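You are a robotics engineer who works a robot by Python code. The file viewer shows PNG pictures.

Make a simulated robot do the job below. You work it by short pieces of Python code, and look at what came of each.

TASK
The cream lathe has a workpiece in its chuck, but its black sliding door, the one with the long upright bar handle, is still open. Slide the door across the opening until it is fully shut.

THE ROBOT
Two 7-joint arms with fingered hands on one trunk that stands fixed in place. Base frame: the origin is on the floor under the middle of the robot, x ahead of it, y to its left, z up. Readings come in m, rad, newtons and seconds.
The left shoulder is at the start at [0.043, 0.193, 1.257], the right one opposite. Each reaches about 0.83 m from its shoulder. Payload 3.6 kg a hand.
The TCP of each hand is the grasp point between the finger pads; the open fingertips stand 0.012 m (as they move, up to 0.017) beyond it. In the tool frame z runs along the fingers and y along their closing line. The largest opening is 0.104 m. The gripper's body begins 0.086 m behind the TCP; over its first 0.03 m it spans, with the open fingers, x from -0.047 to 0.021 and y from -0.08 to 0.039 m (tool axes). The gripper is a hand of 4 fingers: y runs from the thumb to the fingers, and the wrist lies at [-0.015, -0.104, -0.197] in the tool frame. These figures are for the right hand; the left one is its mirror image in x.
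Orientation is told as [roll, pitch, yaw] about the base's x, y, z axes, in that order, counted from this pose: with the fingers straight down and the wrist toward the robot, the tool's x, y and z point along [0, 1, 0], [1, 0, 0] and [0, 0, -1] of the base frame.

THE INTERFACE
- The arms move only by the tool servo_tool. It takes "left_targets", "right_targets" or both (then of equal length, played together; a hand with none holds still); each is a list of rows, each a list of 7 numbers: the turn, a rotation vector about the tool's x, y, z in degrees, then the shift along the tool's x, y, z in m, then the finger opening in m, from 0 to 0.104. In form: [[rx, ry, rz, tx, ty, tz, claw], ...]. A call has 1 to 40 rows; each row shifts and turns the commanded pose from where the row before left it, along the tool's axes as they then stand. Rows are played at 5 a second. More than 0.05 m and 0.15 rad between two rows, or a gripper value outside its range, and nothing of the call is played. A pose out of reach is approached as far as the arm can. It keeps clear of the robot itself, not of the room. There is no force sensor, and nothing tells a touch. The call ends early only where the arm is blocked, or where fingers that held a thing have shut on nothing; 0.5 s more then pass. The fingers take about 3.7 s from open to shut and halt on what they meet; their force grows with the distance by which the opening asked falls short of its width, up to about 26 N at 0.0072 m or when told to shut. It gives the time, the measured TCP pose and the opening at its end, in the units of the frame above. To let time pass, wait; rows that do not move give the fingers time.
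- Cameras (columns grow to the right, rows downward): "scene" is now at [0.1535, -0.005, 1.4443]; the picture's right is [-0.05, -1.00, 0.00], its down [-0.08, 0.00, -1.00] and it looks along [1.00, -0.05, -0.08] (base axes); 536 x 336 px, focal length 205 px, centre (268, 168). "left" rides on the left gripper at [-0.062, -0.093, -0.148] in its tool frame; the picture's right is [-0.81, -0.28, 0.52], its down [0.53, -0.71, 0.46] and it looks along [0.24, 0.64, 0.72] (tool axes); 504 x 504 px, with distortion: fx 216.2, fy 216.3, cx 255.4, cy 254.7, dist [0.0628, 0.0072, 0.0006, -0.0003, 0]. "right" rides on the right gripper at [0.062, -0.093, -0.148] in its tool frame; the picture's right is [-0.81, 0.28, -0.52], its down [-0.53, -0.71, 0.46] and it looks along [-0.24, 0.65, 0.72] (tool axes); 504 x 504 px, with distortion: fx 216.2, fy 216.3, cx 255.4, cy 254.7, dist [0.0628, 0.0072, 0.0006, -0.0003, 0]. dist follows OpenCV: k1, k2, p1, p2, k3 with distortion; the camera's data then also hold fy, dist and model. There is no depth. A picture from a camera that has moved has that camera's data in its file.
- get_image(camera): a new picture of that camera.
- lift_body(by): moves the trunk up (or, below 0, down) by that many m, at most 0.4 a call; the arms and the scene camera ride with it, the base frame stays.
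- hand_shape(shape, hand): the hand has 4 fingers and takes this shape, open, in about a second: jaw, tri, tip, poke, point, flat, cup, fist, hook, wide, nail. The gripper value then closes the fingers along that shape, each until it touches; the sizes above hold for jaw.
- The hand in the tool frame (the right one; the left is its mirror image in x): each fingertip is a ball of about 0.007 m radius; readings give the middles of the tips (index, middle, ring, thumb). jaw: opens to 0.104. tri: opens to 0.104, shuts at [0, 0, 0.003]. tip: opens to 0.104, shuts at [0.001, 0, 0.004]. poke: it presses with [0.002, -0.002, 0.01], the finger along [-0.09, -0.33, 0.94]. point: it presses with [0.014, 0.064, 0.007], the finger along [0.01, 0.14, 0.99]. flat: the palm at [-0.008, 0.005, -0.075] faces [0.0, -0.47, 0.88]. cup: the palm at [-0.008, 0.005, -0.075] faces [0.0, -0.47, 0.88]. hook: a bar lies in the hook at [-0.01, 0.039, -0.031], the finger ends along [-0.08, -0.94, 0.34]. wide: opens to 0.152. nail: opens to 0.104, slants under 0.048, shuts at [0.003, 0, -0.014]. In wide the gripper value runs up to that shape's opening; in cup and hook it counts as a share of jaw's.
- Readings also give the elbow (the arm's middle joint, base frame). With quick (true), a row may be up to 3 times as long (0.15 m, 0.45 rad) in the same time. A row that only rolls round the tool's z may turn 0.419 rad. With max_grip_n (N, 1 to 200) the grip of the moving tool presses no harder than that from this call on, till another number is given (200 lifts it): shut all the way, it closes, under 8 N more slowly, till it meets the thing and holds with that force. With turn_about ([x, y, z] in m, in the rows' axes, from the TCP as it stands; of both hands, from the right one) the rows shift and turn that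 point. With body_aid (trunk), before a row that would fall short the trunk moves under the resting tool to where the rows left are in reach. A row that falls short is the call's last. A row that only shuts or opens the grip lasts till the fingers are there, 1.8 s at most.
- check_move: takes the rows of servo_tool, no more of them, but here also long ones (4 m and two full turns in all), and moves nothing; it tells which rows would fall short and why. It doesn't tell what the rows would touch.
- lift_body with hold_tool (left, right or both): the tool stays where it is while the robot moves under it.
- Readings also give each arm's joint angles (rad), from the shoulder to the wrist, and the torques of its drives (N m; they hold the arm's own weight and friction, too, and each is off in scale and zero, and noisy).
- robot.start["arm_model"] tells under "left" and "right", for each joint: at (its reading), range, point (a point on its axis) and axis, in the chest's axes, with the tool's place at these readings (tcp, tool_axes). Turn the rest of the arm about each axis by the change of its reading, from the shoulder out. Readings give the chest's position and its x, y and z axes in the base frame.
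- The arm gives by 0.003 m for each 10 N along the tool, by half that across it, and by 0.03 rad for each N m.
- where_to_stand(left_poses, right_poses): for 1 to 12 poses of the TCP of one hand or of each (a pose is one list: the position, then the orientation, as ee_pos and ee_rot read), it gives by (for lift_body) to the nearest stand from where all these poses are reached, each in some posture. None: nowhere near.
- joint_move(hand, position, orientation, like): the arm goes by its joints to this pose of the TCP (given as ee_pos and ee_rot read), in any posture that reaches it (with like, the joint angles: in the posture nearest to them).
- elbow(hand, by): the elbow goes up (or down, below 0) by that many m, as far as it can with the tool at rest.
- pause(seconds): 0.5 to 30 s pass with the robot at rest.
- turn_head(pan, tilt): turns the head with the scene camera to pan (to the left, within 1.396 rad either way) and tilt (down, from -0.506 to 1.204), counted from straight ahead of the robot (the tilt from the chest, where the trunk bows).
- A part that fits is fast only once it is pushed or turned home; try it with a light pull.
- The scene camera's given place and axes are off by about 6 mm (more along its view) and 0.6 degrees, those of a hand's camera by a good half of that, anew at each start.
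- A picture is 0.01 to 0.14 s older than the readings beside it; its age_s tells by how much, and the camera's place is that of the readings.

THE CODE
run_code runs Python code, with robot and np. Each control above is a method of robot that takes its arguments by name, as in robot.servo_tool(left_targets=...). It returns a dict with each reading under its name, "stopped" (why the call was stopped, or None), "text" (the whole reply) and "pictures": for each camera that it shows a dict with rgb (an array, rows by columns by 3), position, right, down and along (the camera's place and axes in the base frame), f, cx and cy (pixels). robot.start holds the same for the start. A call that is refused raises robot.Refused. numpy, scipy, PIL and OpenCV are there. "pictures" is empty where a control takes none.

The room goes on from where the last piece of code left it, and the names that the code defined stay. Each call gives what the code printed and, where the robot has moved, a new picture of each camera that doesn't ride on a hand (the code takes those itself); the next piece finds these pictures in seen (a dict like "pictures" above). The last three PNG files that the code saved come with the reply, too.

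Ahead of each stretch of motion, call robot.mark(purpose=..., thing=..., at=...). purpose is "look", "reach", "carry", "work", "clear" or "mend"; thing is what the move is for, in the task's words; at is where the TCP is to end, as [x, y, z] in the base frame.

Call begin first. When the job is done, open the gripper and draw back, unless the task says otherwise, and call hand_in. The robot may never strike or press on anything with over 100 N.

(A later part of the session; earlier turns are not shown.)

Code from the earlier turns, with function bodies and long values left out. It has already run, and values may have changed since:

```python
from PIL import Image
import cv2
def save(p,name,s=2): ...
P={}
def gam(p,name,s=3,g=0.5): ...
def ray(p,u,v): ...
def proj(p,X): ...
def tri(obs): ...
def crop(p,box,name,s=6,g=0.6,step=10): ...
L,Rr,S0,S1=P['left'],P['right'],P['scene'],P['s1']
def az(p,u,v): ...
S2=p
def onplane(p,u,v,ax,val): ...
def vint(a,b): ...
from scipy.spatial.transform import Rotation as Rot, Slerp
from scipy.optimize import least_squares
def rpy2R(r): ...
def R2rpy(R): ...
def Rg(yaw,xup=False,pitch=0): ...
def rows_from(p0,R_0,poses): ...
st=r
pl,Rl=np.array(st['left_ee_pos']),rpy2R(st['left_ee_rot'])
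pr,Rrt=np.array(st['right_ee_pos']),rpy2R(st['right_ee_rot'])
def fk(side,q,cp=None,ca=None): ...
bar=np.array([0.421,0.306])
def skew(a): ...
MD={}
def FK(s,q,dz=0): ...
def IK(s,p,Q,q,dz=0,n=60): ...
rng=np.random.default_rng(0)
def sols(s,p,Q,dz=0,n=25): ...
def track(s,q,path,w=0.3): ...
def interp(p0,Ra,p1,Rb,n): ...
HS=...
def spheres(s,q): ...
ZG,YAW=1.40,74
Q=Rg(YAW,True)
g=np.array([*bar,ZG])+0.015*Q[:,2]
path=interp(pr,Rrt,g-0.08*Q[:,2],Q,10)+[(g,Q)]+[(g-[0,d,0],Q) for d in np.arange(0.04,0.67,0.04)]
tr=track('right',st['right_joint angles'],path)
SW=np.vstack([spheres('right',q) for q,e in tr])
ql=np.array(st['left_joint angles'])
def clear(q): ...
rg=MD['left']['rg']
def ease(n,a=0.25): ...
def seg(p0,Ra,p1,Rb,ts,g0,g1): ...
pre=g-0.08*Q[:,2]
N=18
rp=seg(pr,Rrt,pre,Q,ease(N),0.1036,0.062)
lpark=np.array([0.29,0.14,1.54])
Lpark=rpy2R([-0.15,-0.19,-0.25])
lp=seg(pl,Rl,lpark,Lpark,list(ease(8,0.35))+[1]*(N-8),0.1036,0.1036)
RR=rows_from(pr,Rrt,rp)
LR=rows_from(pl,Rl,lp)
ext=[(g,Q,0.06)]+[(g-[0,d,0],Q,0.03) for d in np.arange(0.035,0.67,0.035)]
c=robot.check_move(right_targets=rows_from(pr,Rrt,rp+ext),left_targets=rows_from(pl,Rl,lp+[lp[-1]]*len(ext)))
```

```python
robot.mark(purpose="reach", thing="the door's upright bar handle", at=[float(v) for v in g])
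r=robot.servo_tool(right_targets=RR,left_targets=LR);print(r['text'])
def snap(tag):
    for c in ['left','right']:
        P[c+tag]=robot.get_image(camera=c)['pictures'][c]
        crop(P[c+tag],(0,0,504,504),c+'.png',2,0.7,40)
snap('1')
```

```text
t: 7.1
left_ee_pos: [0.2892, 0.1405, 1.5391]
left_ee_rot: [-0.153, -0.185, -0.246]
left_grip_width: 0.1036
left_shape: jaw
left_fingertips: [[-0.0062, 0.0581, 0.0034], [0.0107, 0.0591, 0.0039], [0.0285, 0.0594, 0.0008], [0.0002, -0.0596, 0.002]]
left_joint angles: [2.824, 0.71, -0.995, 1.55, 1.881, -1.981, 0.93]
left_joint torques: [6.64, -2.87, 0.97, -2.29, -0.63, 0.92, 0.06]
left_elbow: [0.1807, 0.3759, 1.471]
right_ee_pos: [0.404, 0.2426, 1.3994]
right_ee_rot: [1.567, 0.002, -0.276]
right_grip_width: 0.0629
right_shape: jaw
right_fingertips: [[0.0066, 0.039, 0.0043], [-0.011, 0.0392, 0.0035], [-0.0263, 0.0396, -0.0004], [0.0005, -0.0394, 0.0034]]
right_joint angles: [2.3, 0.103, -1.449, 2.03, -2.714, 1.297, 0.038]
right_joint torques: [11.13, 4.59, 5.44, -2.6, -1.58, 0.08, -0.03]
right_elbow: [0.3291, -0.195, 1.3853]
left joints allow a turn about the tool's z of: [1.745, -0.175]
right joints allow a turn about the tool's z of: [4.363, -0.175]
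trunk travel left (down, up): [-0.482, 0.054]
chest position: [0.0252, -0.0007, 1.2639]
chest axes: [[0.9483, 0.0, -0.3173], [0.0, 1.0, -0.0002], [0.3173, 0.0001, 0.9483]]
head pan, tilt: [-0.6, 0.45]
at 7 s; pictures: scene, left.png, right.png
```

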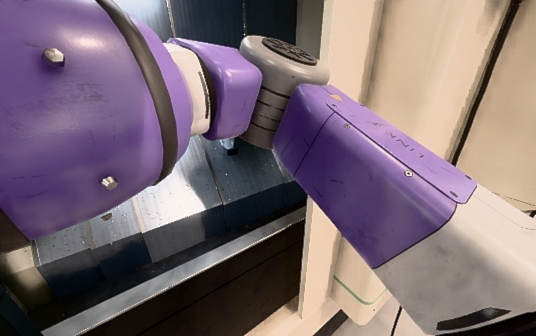

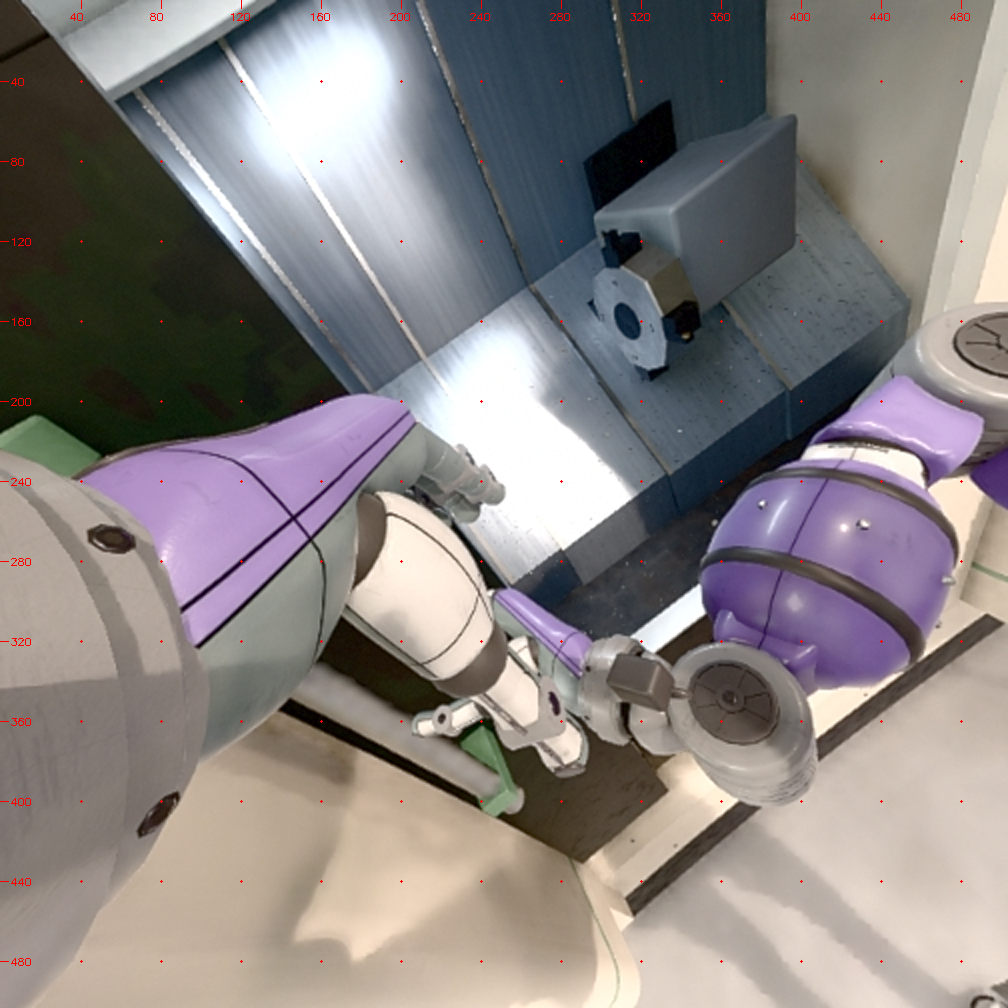

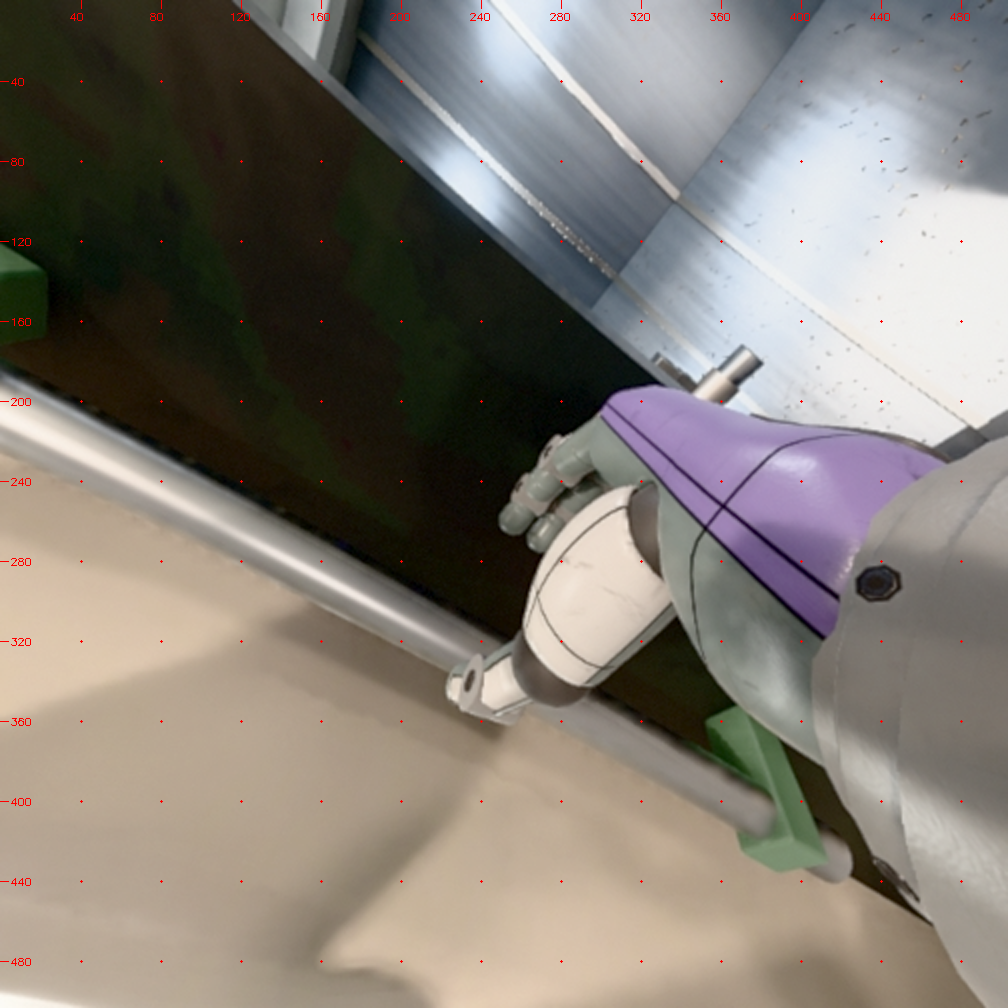

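```python
def overlay(p,lines,box,name,s=5,g_=0.6):
    x0,y0,x1,y1=box
    im=(255*(p['rgb']/255.)**g_).astype(np.uint8)[y0:y1,x0:x1]
    im=cv2.resize(im,None,fx=s,fy=s,interpolation=cv2.INTER_CUBIC)
    for a,b in lines:
        uv=proj(p,np.linspace(a,b,max(2,int(np.linalg.norm(np.subtract(a,b))/0.005))))
        for u,v in uv: cv2.circle(im,(int((u-x0+.5)*s),int((v-y0+.5)*s)),1,(255,0,0),-1)
    Image.fromarray(im).save(name)
def barlines(p,b,rad=0.0145):
    d=b-np.array(p['position'])[:2];n=np.array([-d[1],d[0]])/np.linalg.norm(d)
    Ls=[([*(b+k*rad*n),1.1],[*(b+k*rad*n),1.65]) for k in(-1,1)]
    c=[[0.484,b[1]-.0165,1.161],[0.405,b[1]-.0165,1.161],[0.405,b[1]+.0165,1.161],[0.484,b[1]+.0165,1.161]]
    Ls+=[(c[i],c[(i+1)%4]) for i in range(4)]
    Ls+=[([0.484,b[1]-0.149,0.55],[0.484,b[1]-0.149,1.8])]
    return Ls
R1,L1=P['right1'],P['left1']
overlay(R1,barlines(R1,bar),(140,100,450,460),'a.png',4)
overlay(L1,barlines(L1,bar),(130,280,350,450),'b.png',6)
print(tri([(R1,394,418),(S1,247.5,226)]),tri([(R1,369.5,353),(S1,269.5,209),(S0,79.5,325)]))
```

```text
(array([0.409, 0.295, 1.158]), [0.0019869947216301577, 0.0019869947216301902]) (array([0.494, 0.299, 1.152]), [0.0034431120741624933, 0.0029859790621217194, 0.002134657523618454])
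at 7 s; pictures: a.png, b.png
```

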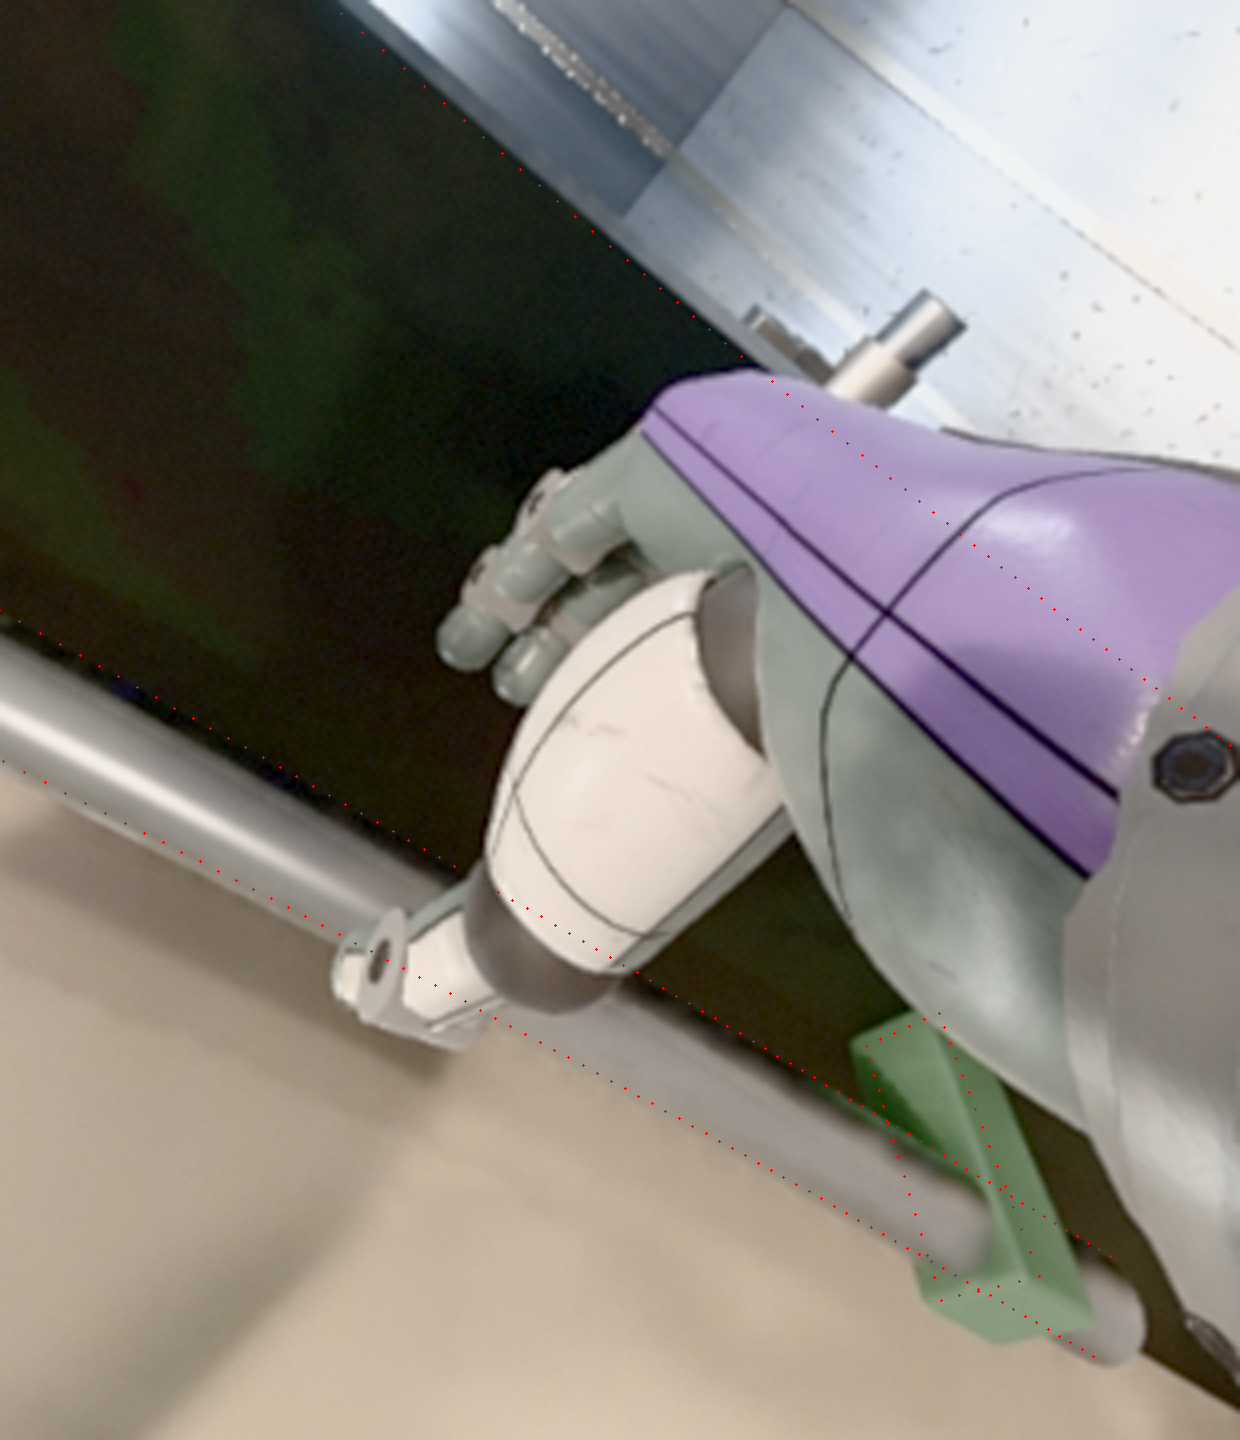

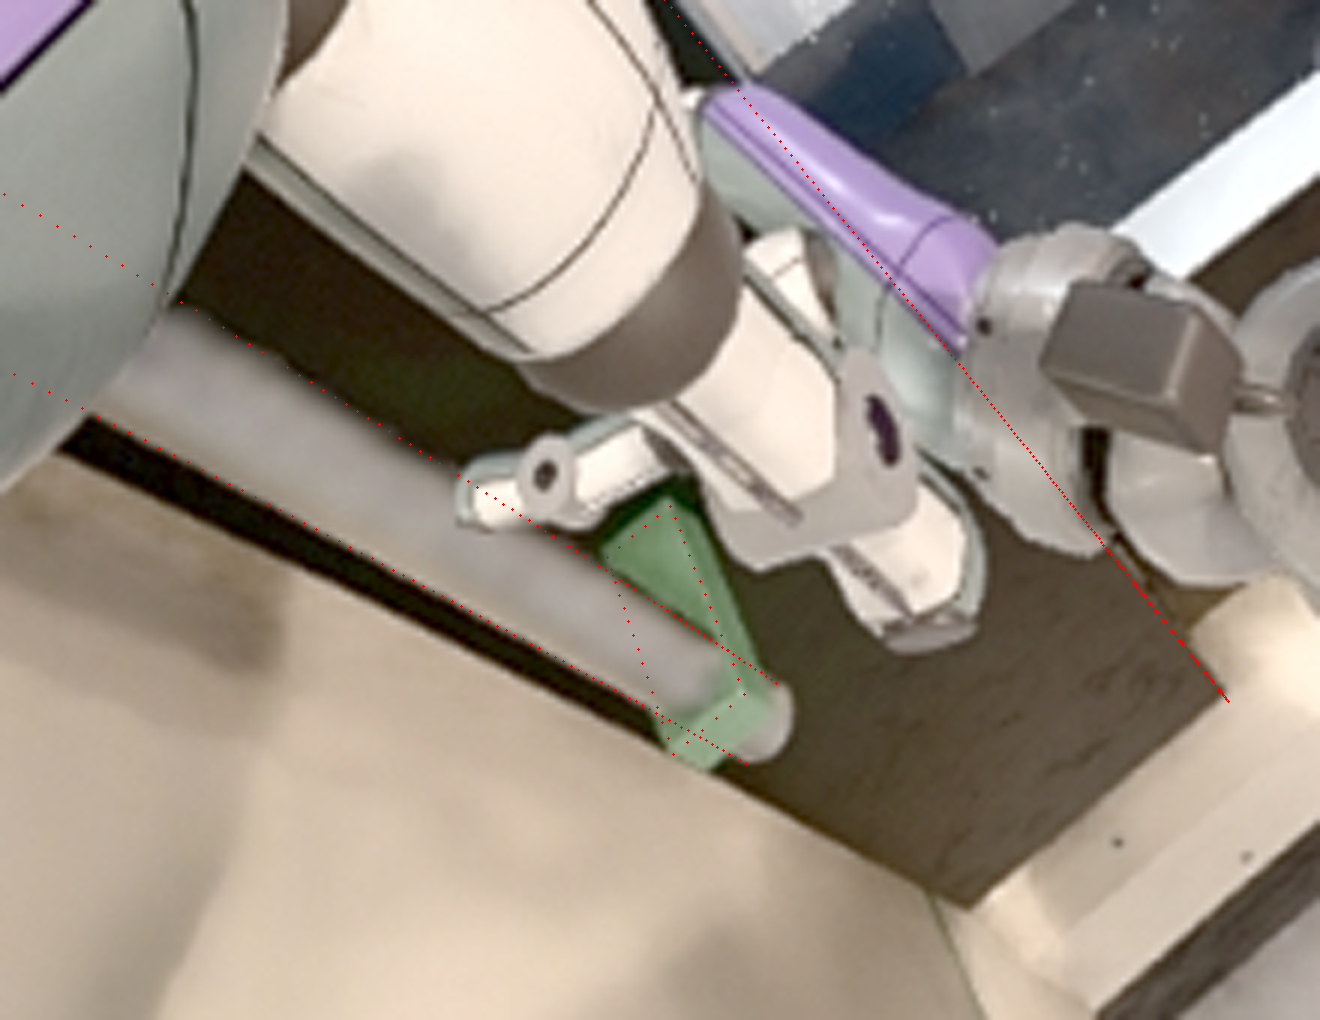

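```python
bar=np.array([0.422,0.308]); g=np.array([*bar,ZG])+0.014*Q[:,2]
rp=seg(pre,Q,g,Q,ease(6,0.35),0.062,0.054)+[(g,Q,0.0)]
r=robot.servo_tool(right_targets=rows_from(pre,Q,rp));print(r['text'])
snap('2')
crop(P['right2'],(180,180,380,400),'a.png',5,0.7)
```

```text
t: 11.3
left_ee_pos: [0.2889, 0.1416, 1.5402]
left_ee_rot: [-0.153, -0.184, -0.249]
left_grip_width: 0.1036
left_shape: jaw
left_fingertips: [[-0.0062, 0.0581, 0.0034], [0.0107, 0.0591, 0.0039], [0.0285, 0.0594, 0.0008], [0.0002, -0.0596, 0.002]]
left_joint angles: [2.826, 0.709, -0.995, 1.548, 1.881, -1.983, 0.93]
left_joint torques: [7.15, -3.15, 0.96, -2.42, -0.67, 0.85, 0.02]
left_elbow: [0.1807, 0.3759, 1.471]
right_ee_pos: [0.4266, 0.3237, 1.3998]
right_ee_rot: [1.566, 0.003, -0.276]
right_grip_width: 0.0075
right_shape: jaw
right_fingertips: [[0.0075, 0.0086, 0.0047], [-0.0103, 0.0048, 0.0027], [-0.0273, 0.0099, 0.0], [0.0014, -0.0132, 0.0018]]
right_joint angles: [2.409, -0.127, -1.573, 1.696, -2.693, 1.147, 0.134]
right_joint torques: [11.69, 8.42, 5.67, -3.24, -1.56, 0.83, -0.03]
right_elbow: [0.3105, -0.1261, 1.4067]
right joints allow a turn about the tool's z of: [1.222, -0.175]
trunk travel left (down, up): [-0.482, 0.054]
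chest position: [0.0241, 0.0009, 1.2636]
chest axes: [[0.948, -0.0002, -0.3182], [0.0, 1.0, -0.0007], [0.3182, 0.0007, 0.948]]
head pan, tilt: [-0.6, 0.45]
at 11 s; pictures: scene, left.png, right.png, a.png
```

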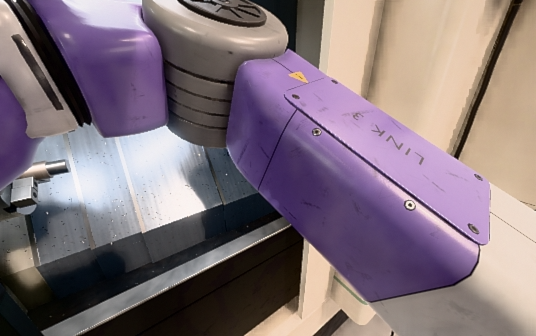

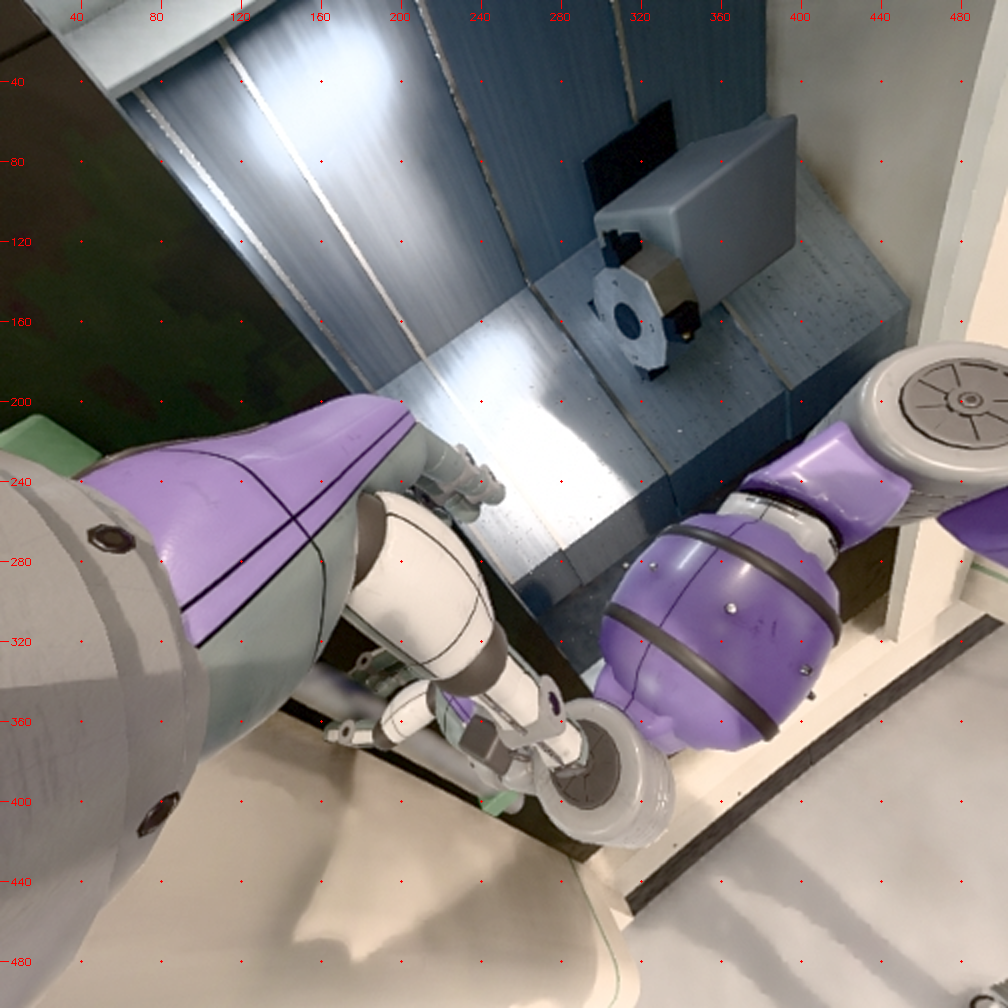

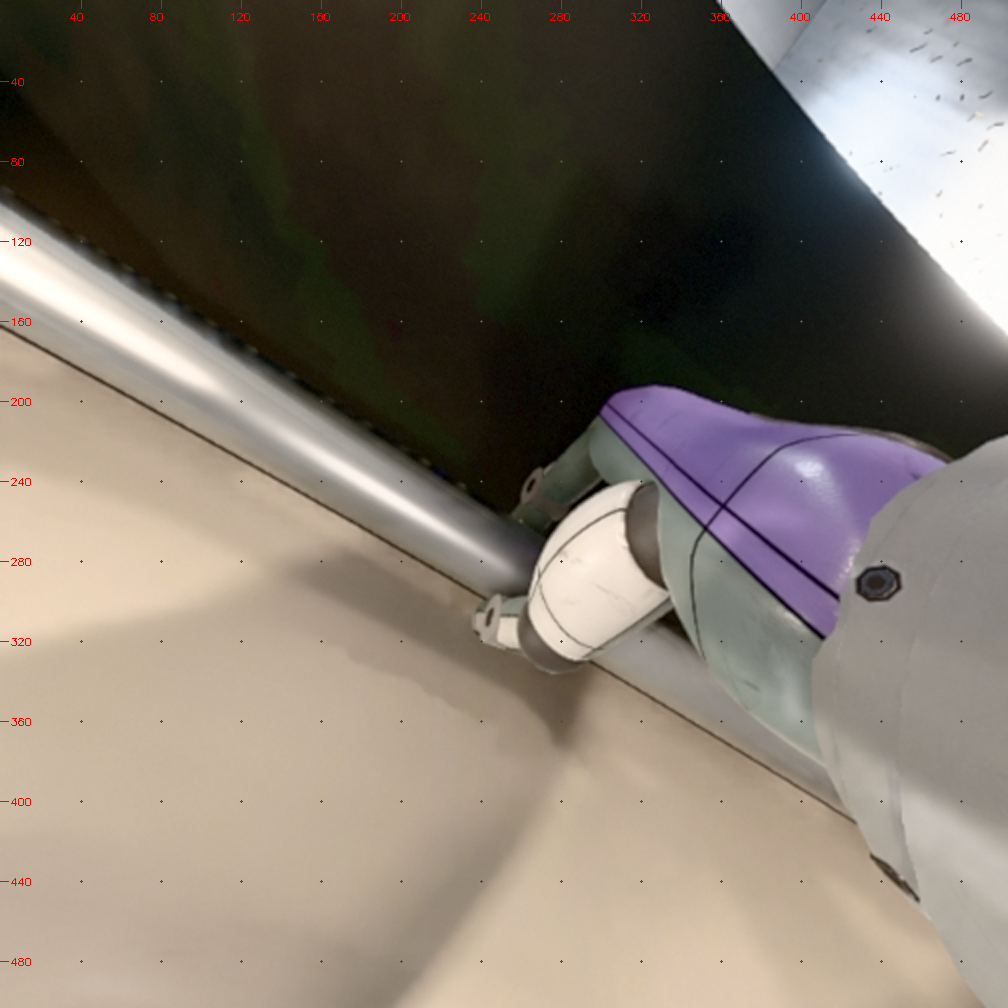

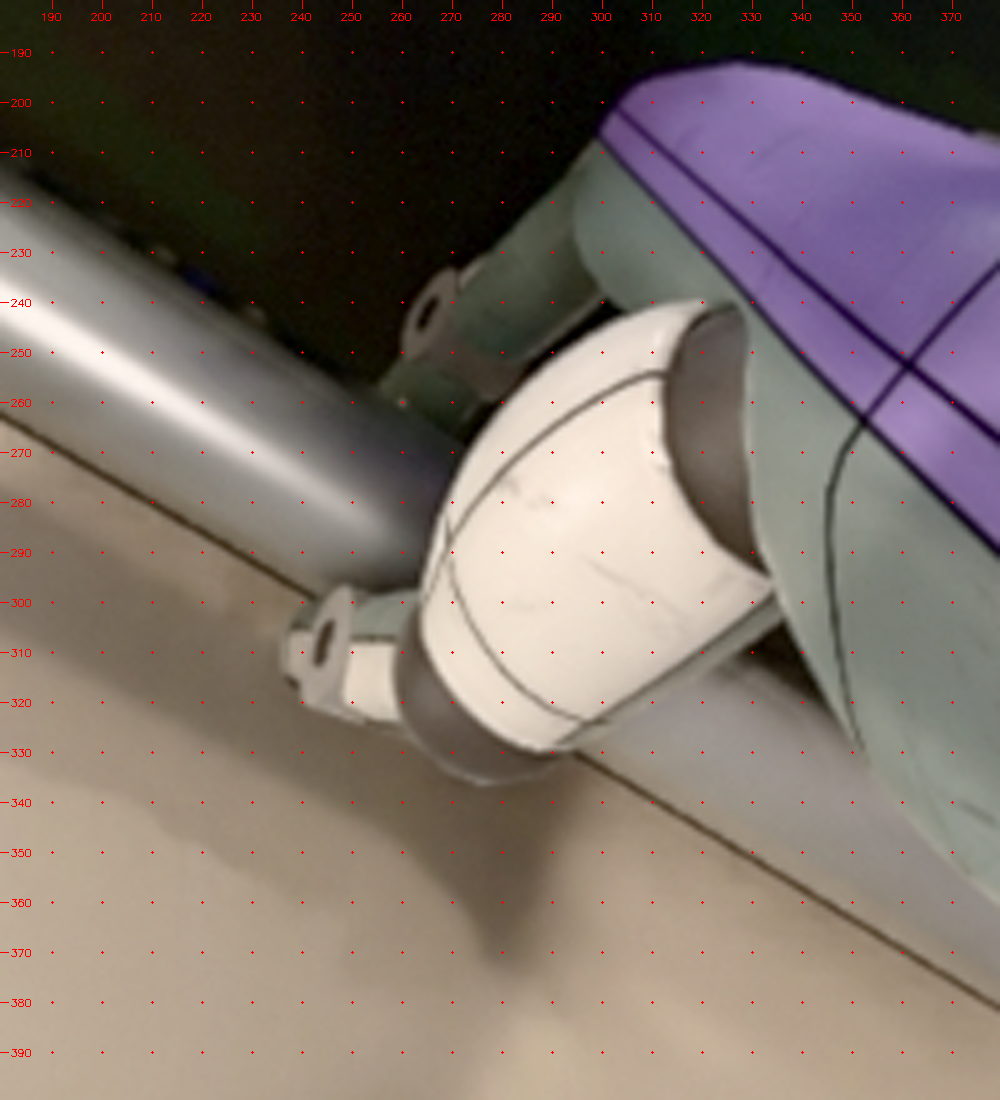

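```python
from scipy.ndimage import map_coordinates, gaussian_filter
def edge_dir(p,a,b,z,w=3):
    A=onplane(p,*a,2,z);B=onplane(p,*b,2,z);uv=proj(p,np.linspace(A,B,40))
    G=gaussian_filter(p['rgb'].astype(float).mean(2),0.7);d=(uv[-1]-uv[0]);d/=np.linalg.norm(d);n=np.array([-d[1],d[0]]);X=[]
    ts=np.linspace(-w,w,61)
    for c in uv:
        pts=c+ts[:,None]*n;v=map_coordinates(G,[pts[:,1],pts[:,0]],order=3);k=np.argmax(np.abs(np.gradient(v)));X.append(onplane(p,*pts[k],2,z))
    X=np.array(X);co=np.polyfit(X[:,1],X[:,0],1)
    return np.degrees(co[0]),co[1],np.std(X[:,0]-np.polyval(co,X[:,1])),X[0,1],X[-1,1]
print(edge_dir(Rr,(62,265),(220,342),0.93))
print(edge_dir(Rr,(56,241),(232,331),0.93))
print(edge_dir(L,(337,309),(500,230),0.93))
print(edge_dir(L,(325,297),(500,207.5),0.93))
print(edge_dir(S2,(80,334),(300,220),0.93))
print(edge_dir(S2,(46,328),(300,208),0.93))
print(edge_dir(L1,(322,453),(497,314),0.5))
st=r
pc=np.array(r['right_ee_pos'])
rp=seg(g,Q,g-[0,0.54,0],Q,ease(30,0.2),0,0)
RR=rows_from(g,Q,rp)
print(robot.check_move(right_targets=RR+rows_from(g,Q,[(g-[0,0.1,0],Q,0)]))['text'])
```

```text
(np.float64(0.12091876691806022), np.float64(0.5316405495293183), np.float64(0.00029823863442332777), np.float64(0.1632930258436528), np.float64(-0.34418921503464533))
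(np.float64(-0.03592618373270292), np.float64(0.581428380955475), np.float64(0.0001936020322733639), np.float64(0.21931305928288475), np.float64(-0.3713729908160154))
(np.float64(0.18164714881527208), np.float64(0.5363366207396197), np.float64(0.00021965892895819738), np.float64(0.14587472977387528), np.float64(-0.27243201418278246))
(np.float64(0.06699379020131506), np.float64(0.585988268730695), np.float64(0.00020779250544478492), np.float64(0.1587920992099119), np.float64(-0.31574318734923495))
(np.float64(-0.6127197413159279), np.float64(0.5352683781950006), np.float64(0.0007551514921870908), np.float64(0.1278122315532157), np.float64(-0.4679927988502206))
(np.float64(-0.6579317143574774), np.float64(0.5887056986348478), np.float64(0.00023946146581790224), np.float64(0.18711963316082253), np.float64(-0.5166329917794437))
(np.float64(0.11147350411674109), np.float64(0.39041584570860255), np.float64(0.0024957769226862025), np.float64(0.3228308883089932), np.float64(-0.5784616536902))
every row is in reach
right fingertips at the last pose, as now bent (base frame): [[0.437, -0.317, 1.408], [0.433, -0.316, 1.391], [0.437, -0.321, 1.374], [0.415, -0.312, 1.402]]
at 11 s; pictures: scene
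```

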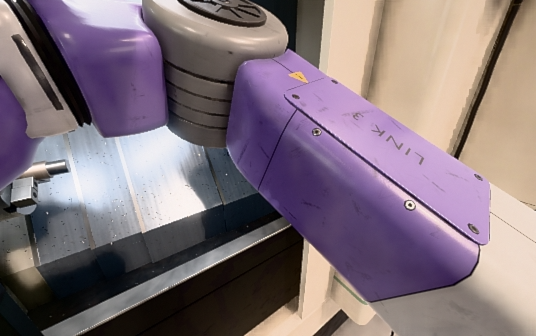

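```python
robot.mark(purpose="work", thing="the black sliding door, by its bar handle", at=[float(v) for v in g-[0,0.59,0]])
r=robot.servo_tool(right_targets=RR);print(r['text'])
snap('3')
P['s3']=robot.get_image(camera='scene')['pictures']['scene'];crop(P['s3'],(0,0,536,336),'a.png',3,0.6,20)
```

```text
t: 17.6
left_ee_pos: [0.2882, 0.1425, 1.5404]
left_ee_rot: [-0.153, -0.186, -0.247]
left_grip_width: 0.1036
left_shape: jaw
left_fingertips: [[-0.0062, 0.0581, 0.0034], [0.0107, 0.0591, 0.0039], [0.0285, 0.0594, 0.0008], [0.0002, -0.0596, 0.002]]
left_joint angles: [2.827, 0.709, -0.995, 1.548, 1.881, -1.983, 0.93]
left_joint torques: [7.13, -3.17, 1.01, -2.31, -0.66, 0.85, 0.03]
left_elbow: [0.184, 0.3748, 1.4673]
right_ee_pos: [0.4263, -0.2082, 1.3987]
right_ee_rot: [1.56, 0.001, -0.273]
right_grip_width: 0.0074
right_shape: jaw
right_fingertips: [[0.007, 0.0087, 0.0035], [-0.0116, 0.0041, 0.0021], [-0.0273, 0.0099, 0.0], [-0.0001, -0.0125, 0.0013]]
right_joint angles: [2.506, 1.646, -1.667, 2.224, -1.257, 0.438, -1.59]
right_joint torques: [5.83, -0.07, 6.06, -6.3, -0.94, -1.81, 0.09]
right_elbow: [0.0496, -0.5053, 1.2566]
right joints allow a turn about the tool's z of: [5.585, -0.175]
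trunk travel left (down, up): [-0.482, 0.054]
chest position: [0.0246, 0.0024, 1.2633]
chest axes: [[0.9479, -0.0005, -0.3184], [0.0, 1.0, -0.0016], [0.3184, 0.0015, 0.9479]]
head pan, tilt: [-0.6, 0.45]
at 18 s; pictures: scene, left.png, right.png, a.png
```

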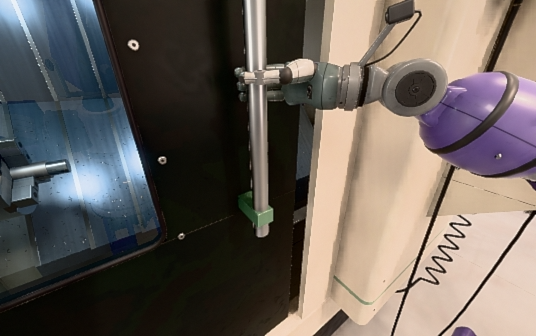

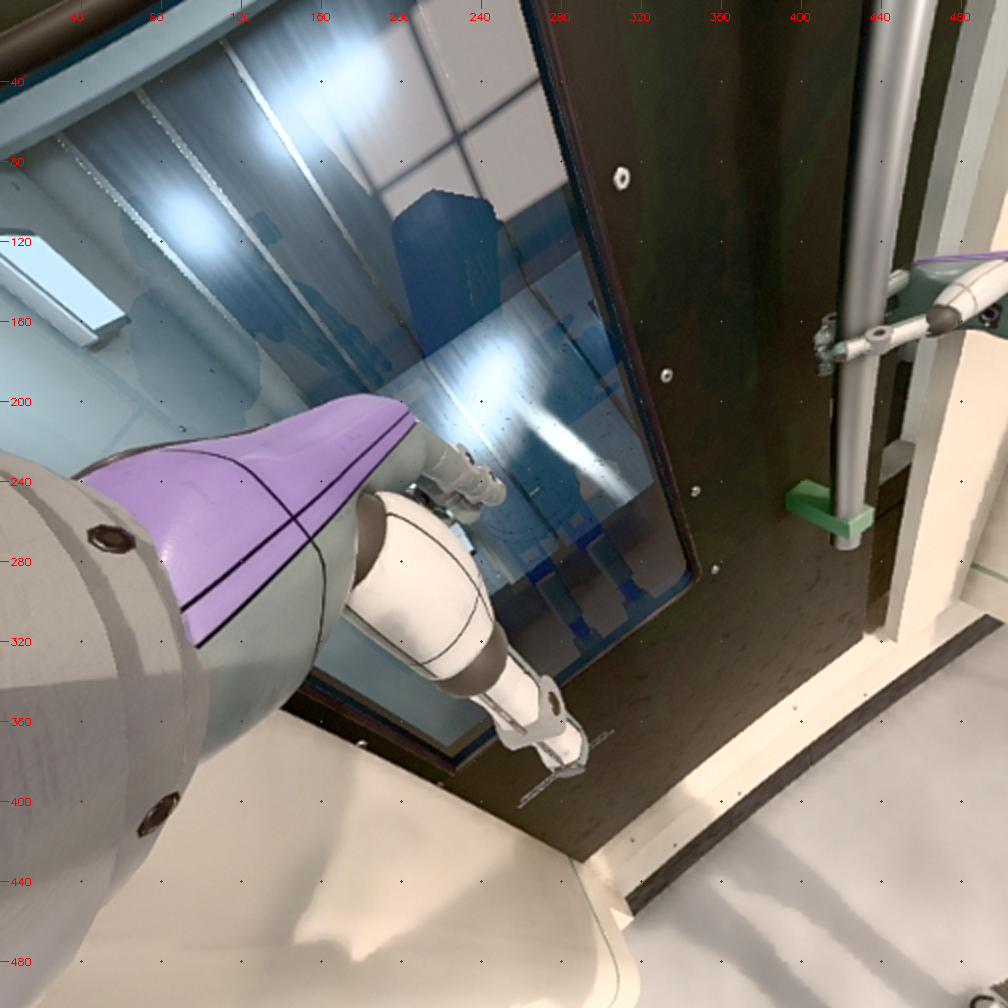

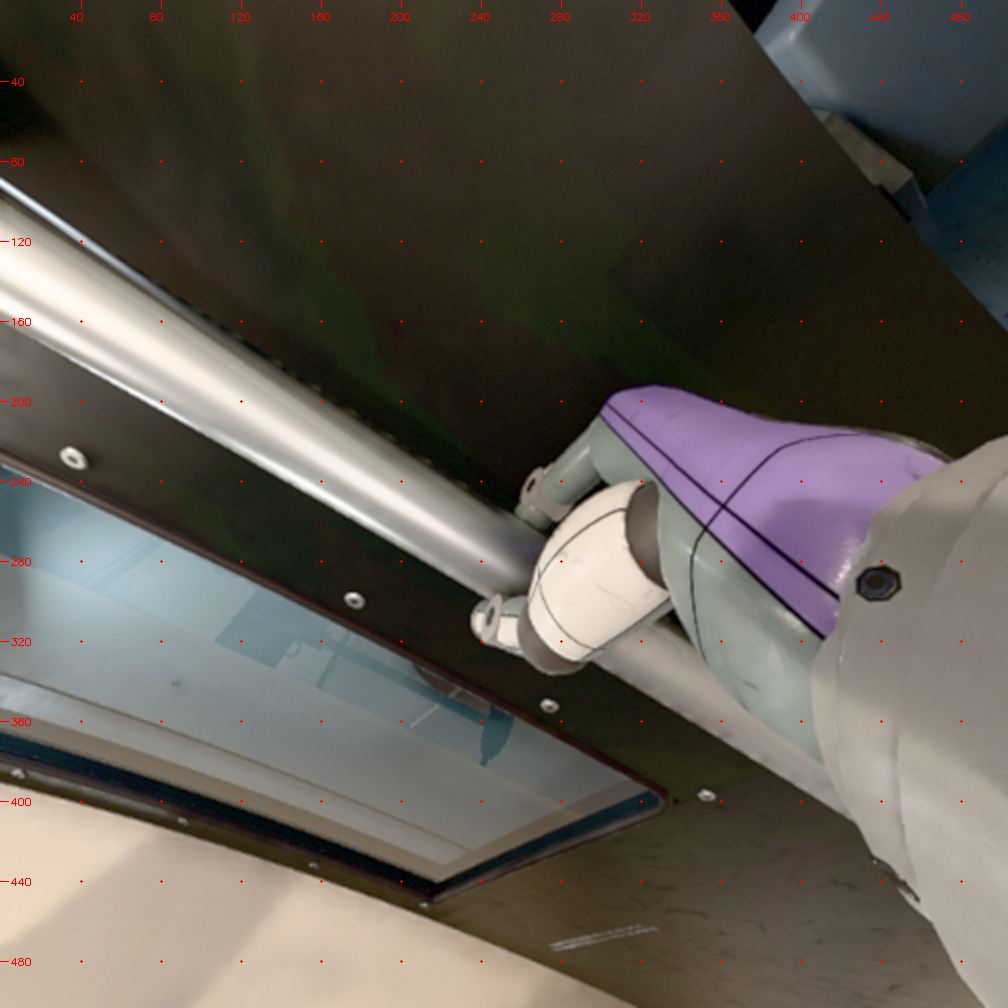

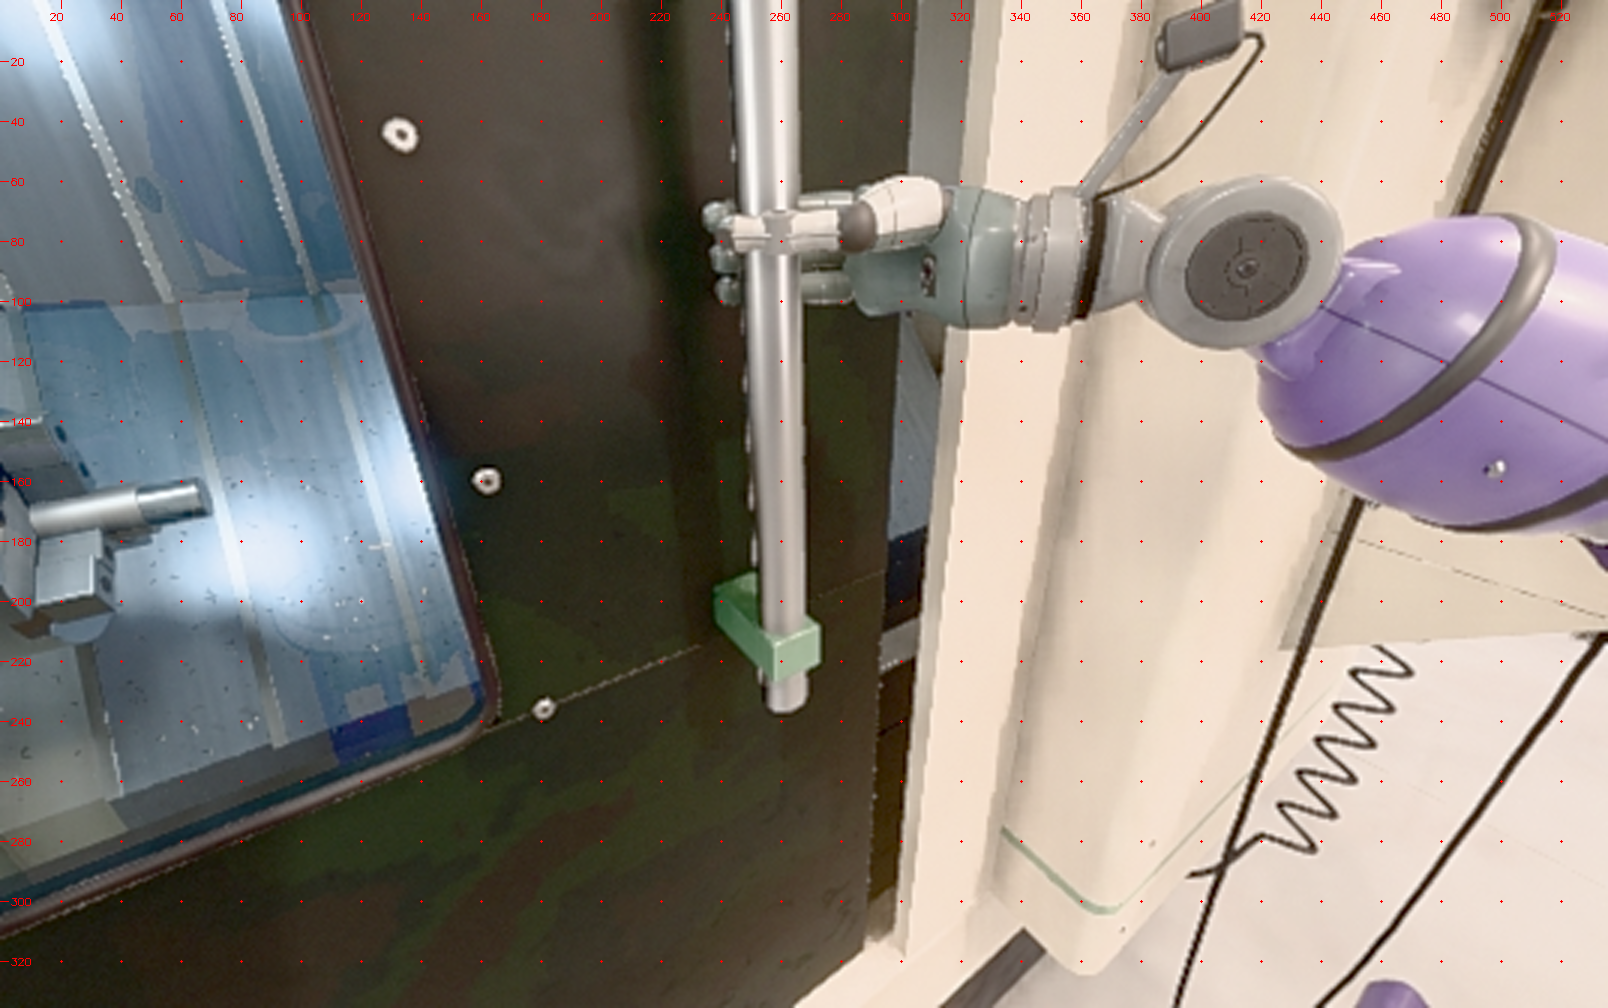

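```python
L3,S3=P['left3'],P['s3']
crop(L3,(400,200,504,340),'a.png',8,0.55)
crop(S3,(260,260,340,336),'b.png',12,0.55,5)
crop(S2,(260,260,340,336),'c.png',12,0.55,5)
r3=r
```

```text
at 18 s; pictures: a.png, b.png, c.png
```

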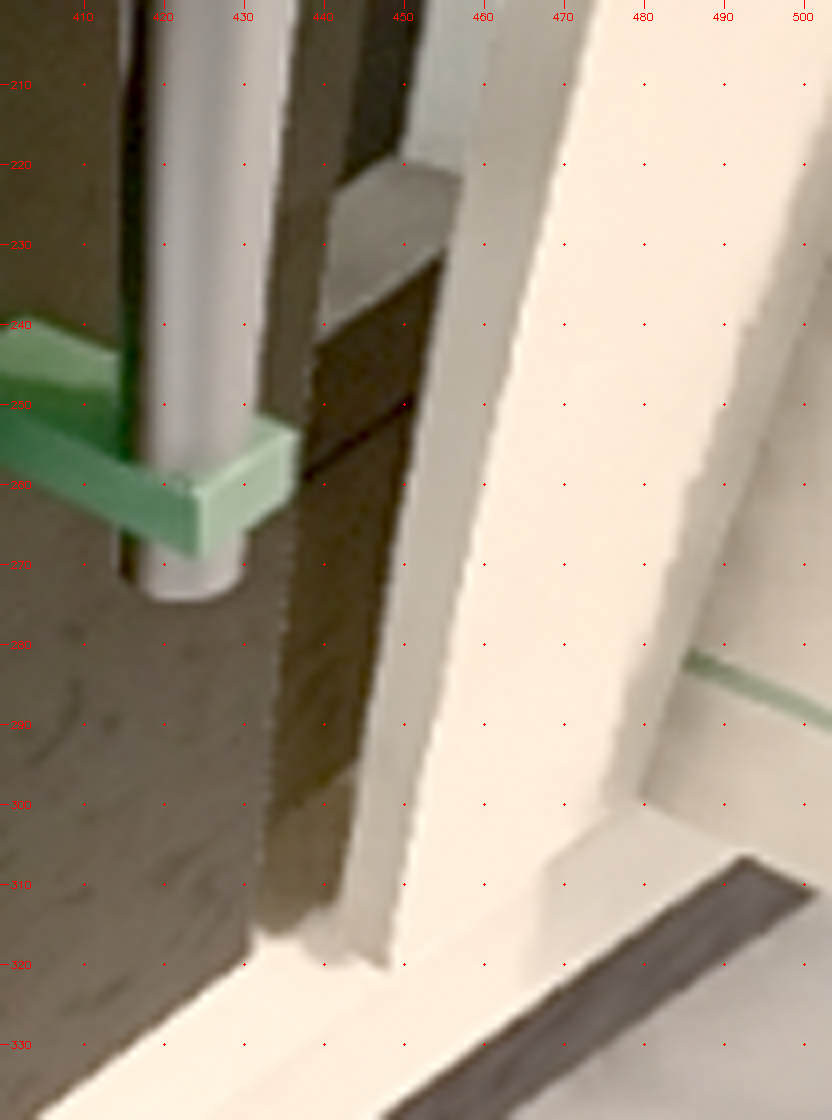

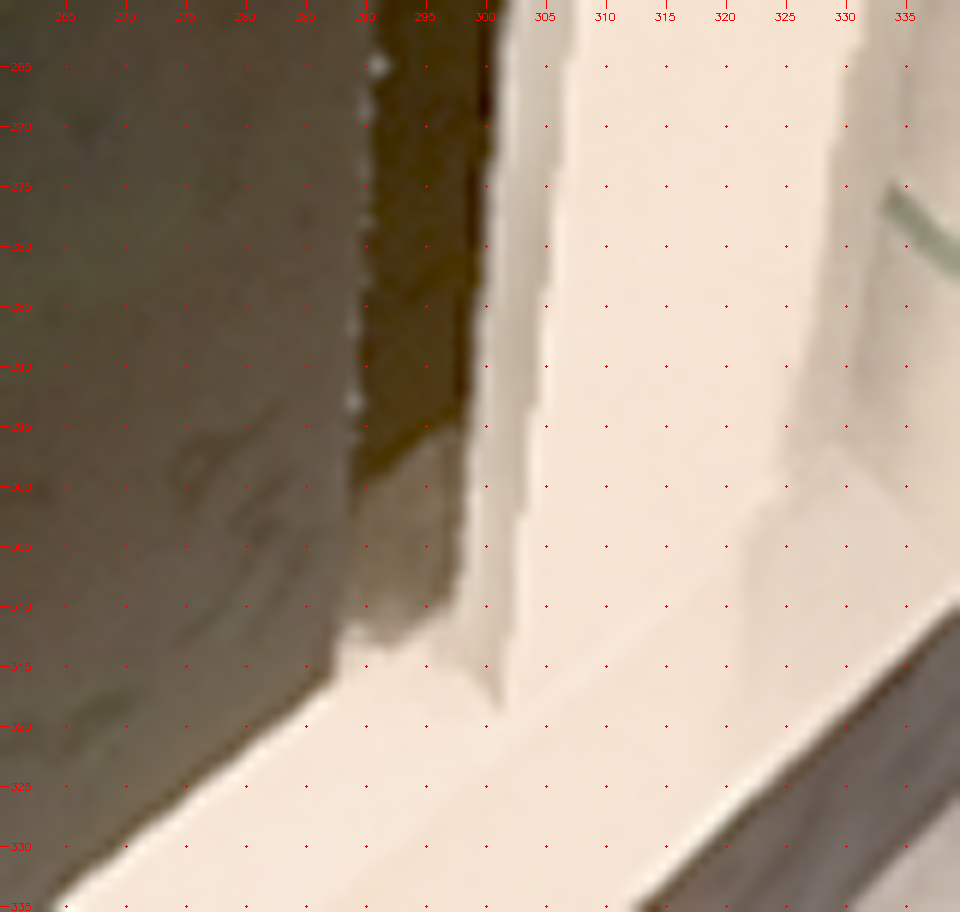

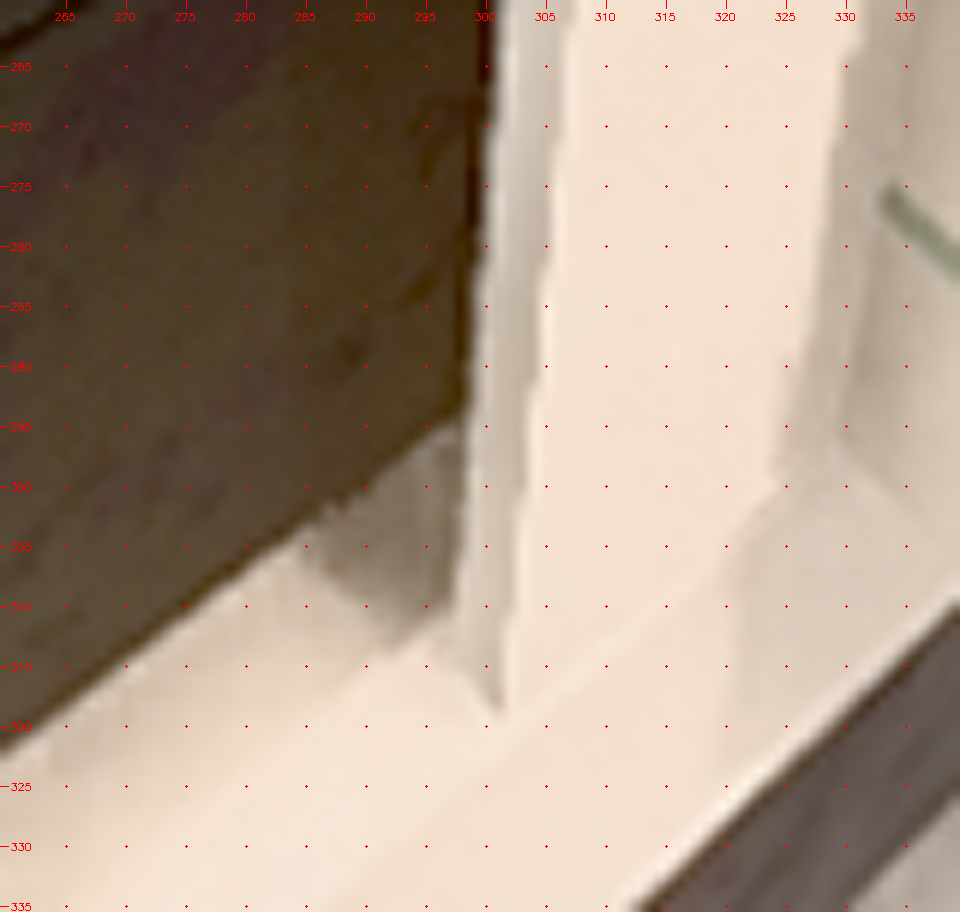

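```python
print('sill end',tri([(L3,449.5,219),(Rr,273,354.5)]),onplane(L3,449.5,219,2,0.94),onplane(Rr,273,354.5,2,0.94))
print('door edge',onplane(L3,431,319,0,0.485),onplane(L3,441,224,0,0.485),onplane(S3,287.5,316,0,0.485),onplane(S3,297.5,140,0,0.485))
print('jamb',vint((L3,470,220),(Rr,330,363.5)),vint((L3,457.5,220),(Rr,330,351)))
print('slot end',onplane(L3,451,249.5,0,0.523))
def wrench_y(r):
    q=np.array(r['right_joint angles']);x,R,pts,axs=FK('right',q);return np.cross(axs,x-pts)
print(wrench_y(r3))
```

```text
sill end (array([ 0.56 , -0.53 ,  0.977]), [0.000307288742306454, 0.00030728874230634813]) [ 0.582 -0.565  0.94 ] [ 0.574 -0.553  0.94 ]
door edge [ 0.485 -0.375  0.559] [ 0.485 -0.375  1.114] [ 0.485 -0.386  0.528] [ 0.485 -0.377  1.255]
jamb [ 0.486 -0.488] [ 1.396 -2.039]
slot end [ 0.523 -0.497  0.874]
[[-0.142  0.     0.383]
 [-0.015 -0.395 -0.01 ]
 [-0.142 -0.008  0.383]
 [-0.258  0.397 -0.143]
 [-0.06   0.055  0.034]
 [ 0.008  0.011 -0.22 ]
 [ 0.009 -0.012  0.035]]
at 18 s; pictures: none, as the robot has not moved
```

```python
cur=g-[0,0.54,0];Qc=Q
def rep(r):
    p=np.array(r['right_ee_pos']);print(r['t'],r['stopped'],'pos',np.round(p,4).tolist(),'lag mm',np.round(1000*(p-cur),1),'rot',r['right_ee_rot'],'grip',r['right_grip_width'],'tq',r['right_joint torques'],'chest',r['chest position'])
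rep(r)
nx=cur-[0,0.055,0]
r=robot.servo_tool(right_targets=rows_from(cur,Qc,seg(cur,Qc,nx,Qc,ease(6,0.3),0,0)));cur=nx;rep(r)
snap('4')
P['s4']=robot.get_image(camera='scene')['pictures']['scene'];crop(P['s4'],(0,0,536,336),'a.png',3,0.6,20)
```

```text
17.6 None pos [0.4263, -0.2082, 1.3987] lag mm [ 0.4 10.3 -1.3] rot [1.56, 0.001, -0.273] grip 0.0074 tq [5.83, -0.07, 6.06, -6.3, -0.94, -1.81, 0.09] chest [0.0246, 0.0024, 1.2633]
19.2 None pos [0.4267, -0.2663, 1.3989] lag mm [ 0.8  7.2 -1.1] rot [1.56, 0.003, -0.273] grip 0.0075 tq [5.42, -3.35, 6.19, -4.94, -0.53, -2.46, 0.05] chest [0.0245, 0.002, 1.2633]
at 19 s; pictures: scene, left.png, right.png, a.png
```

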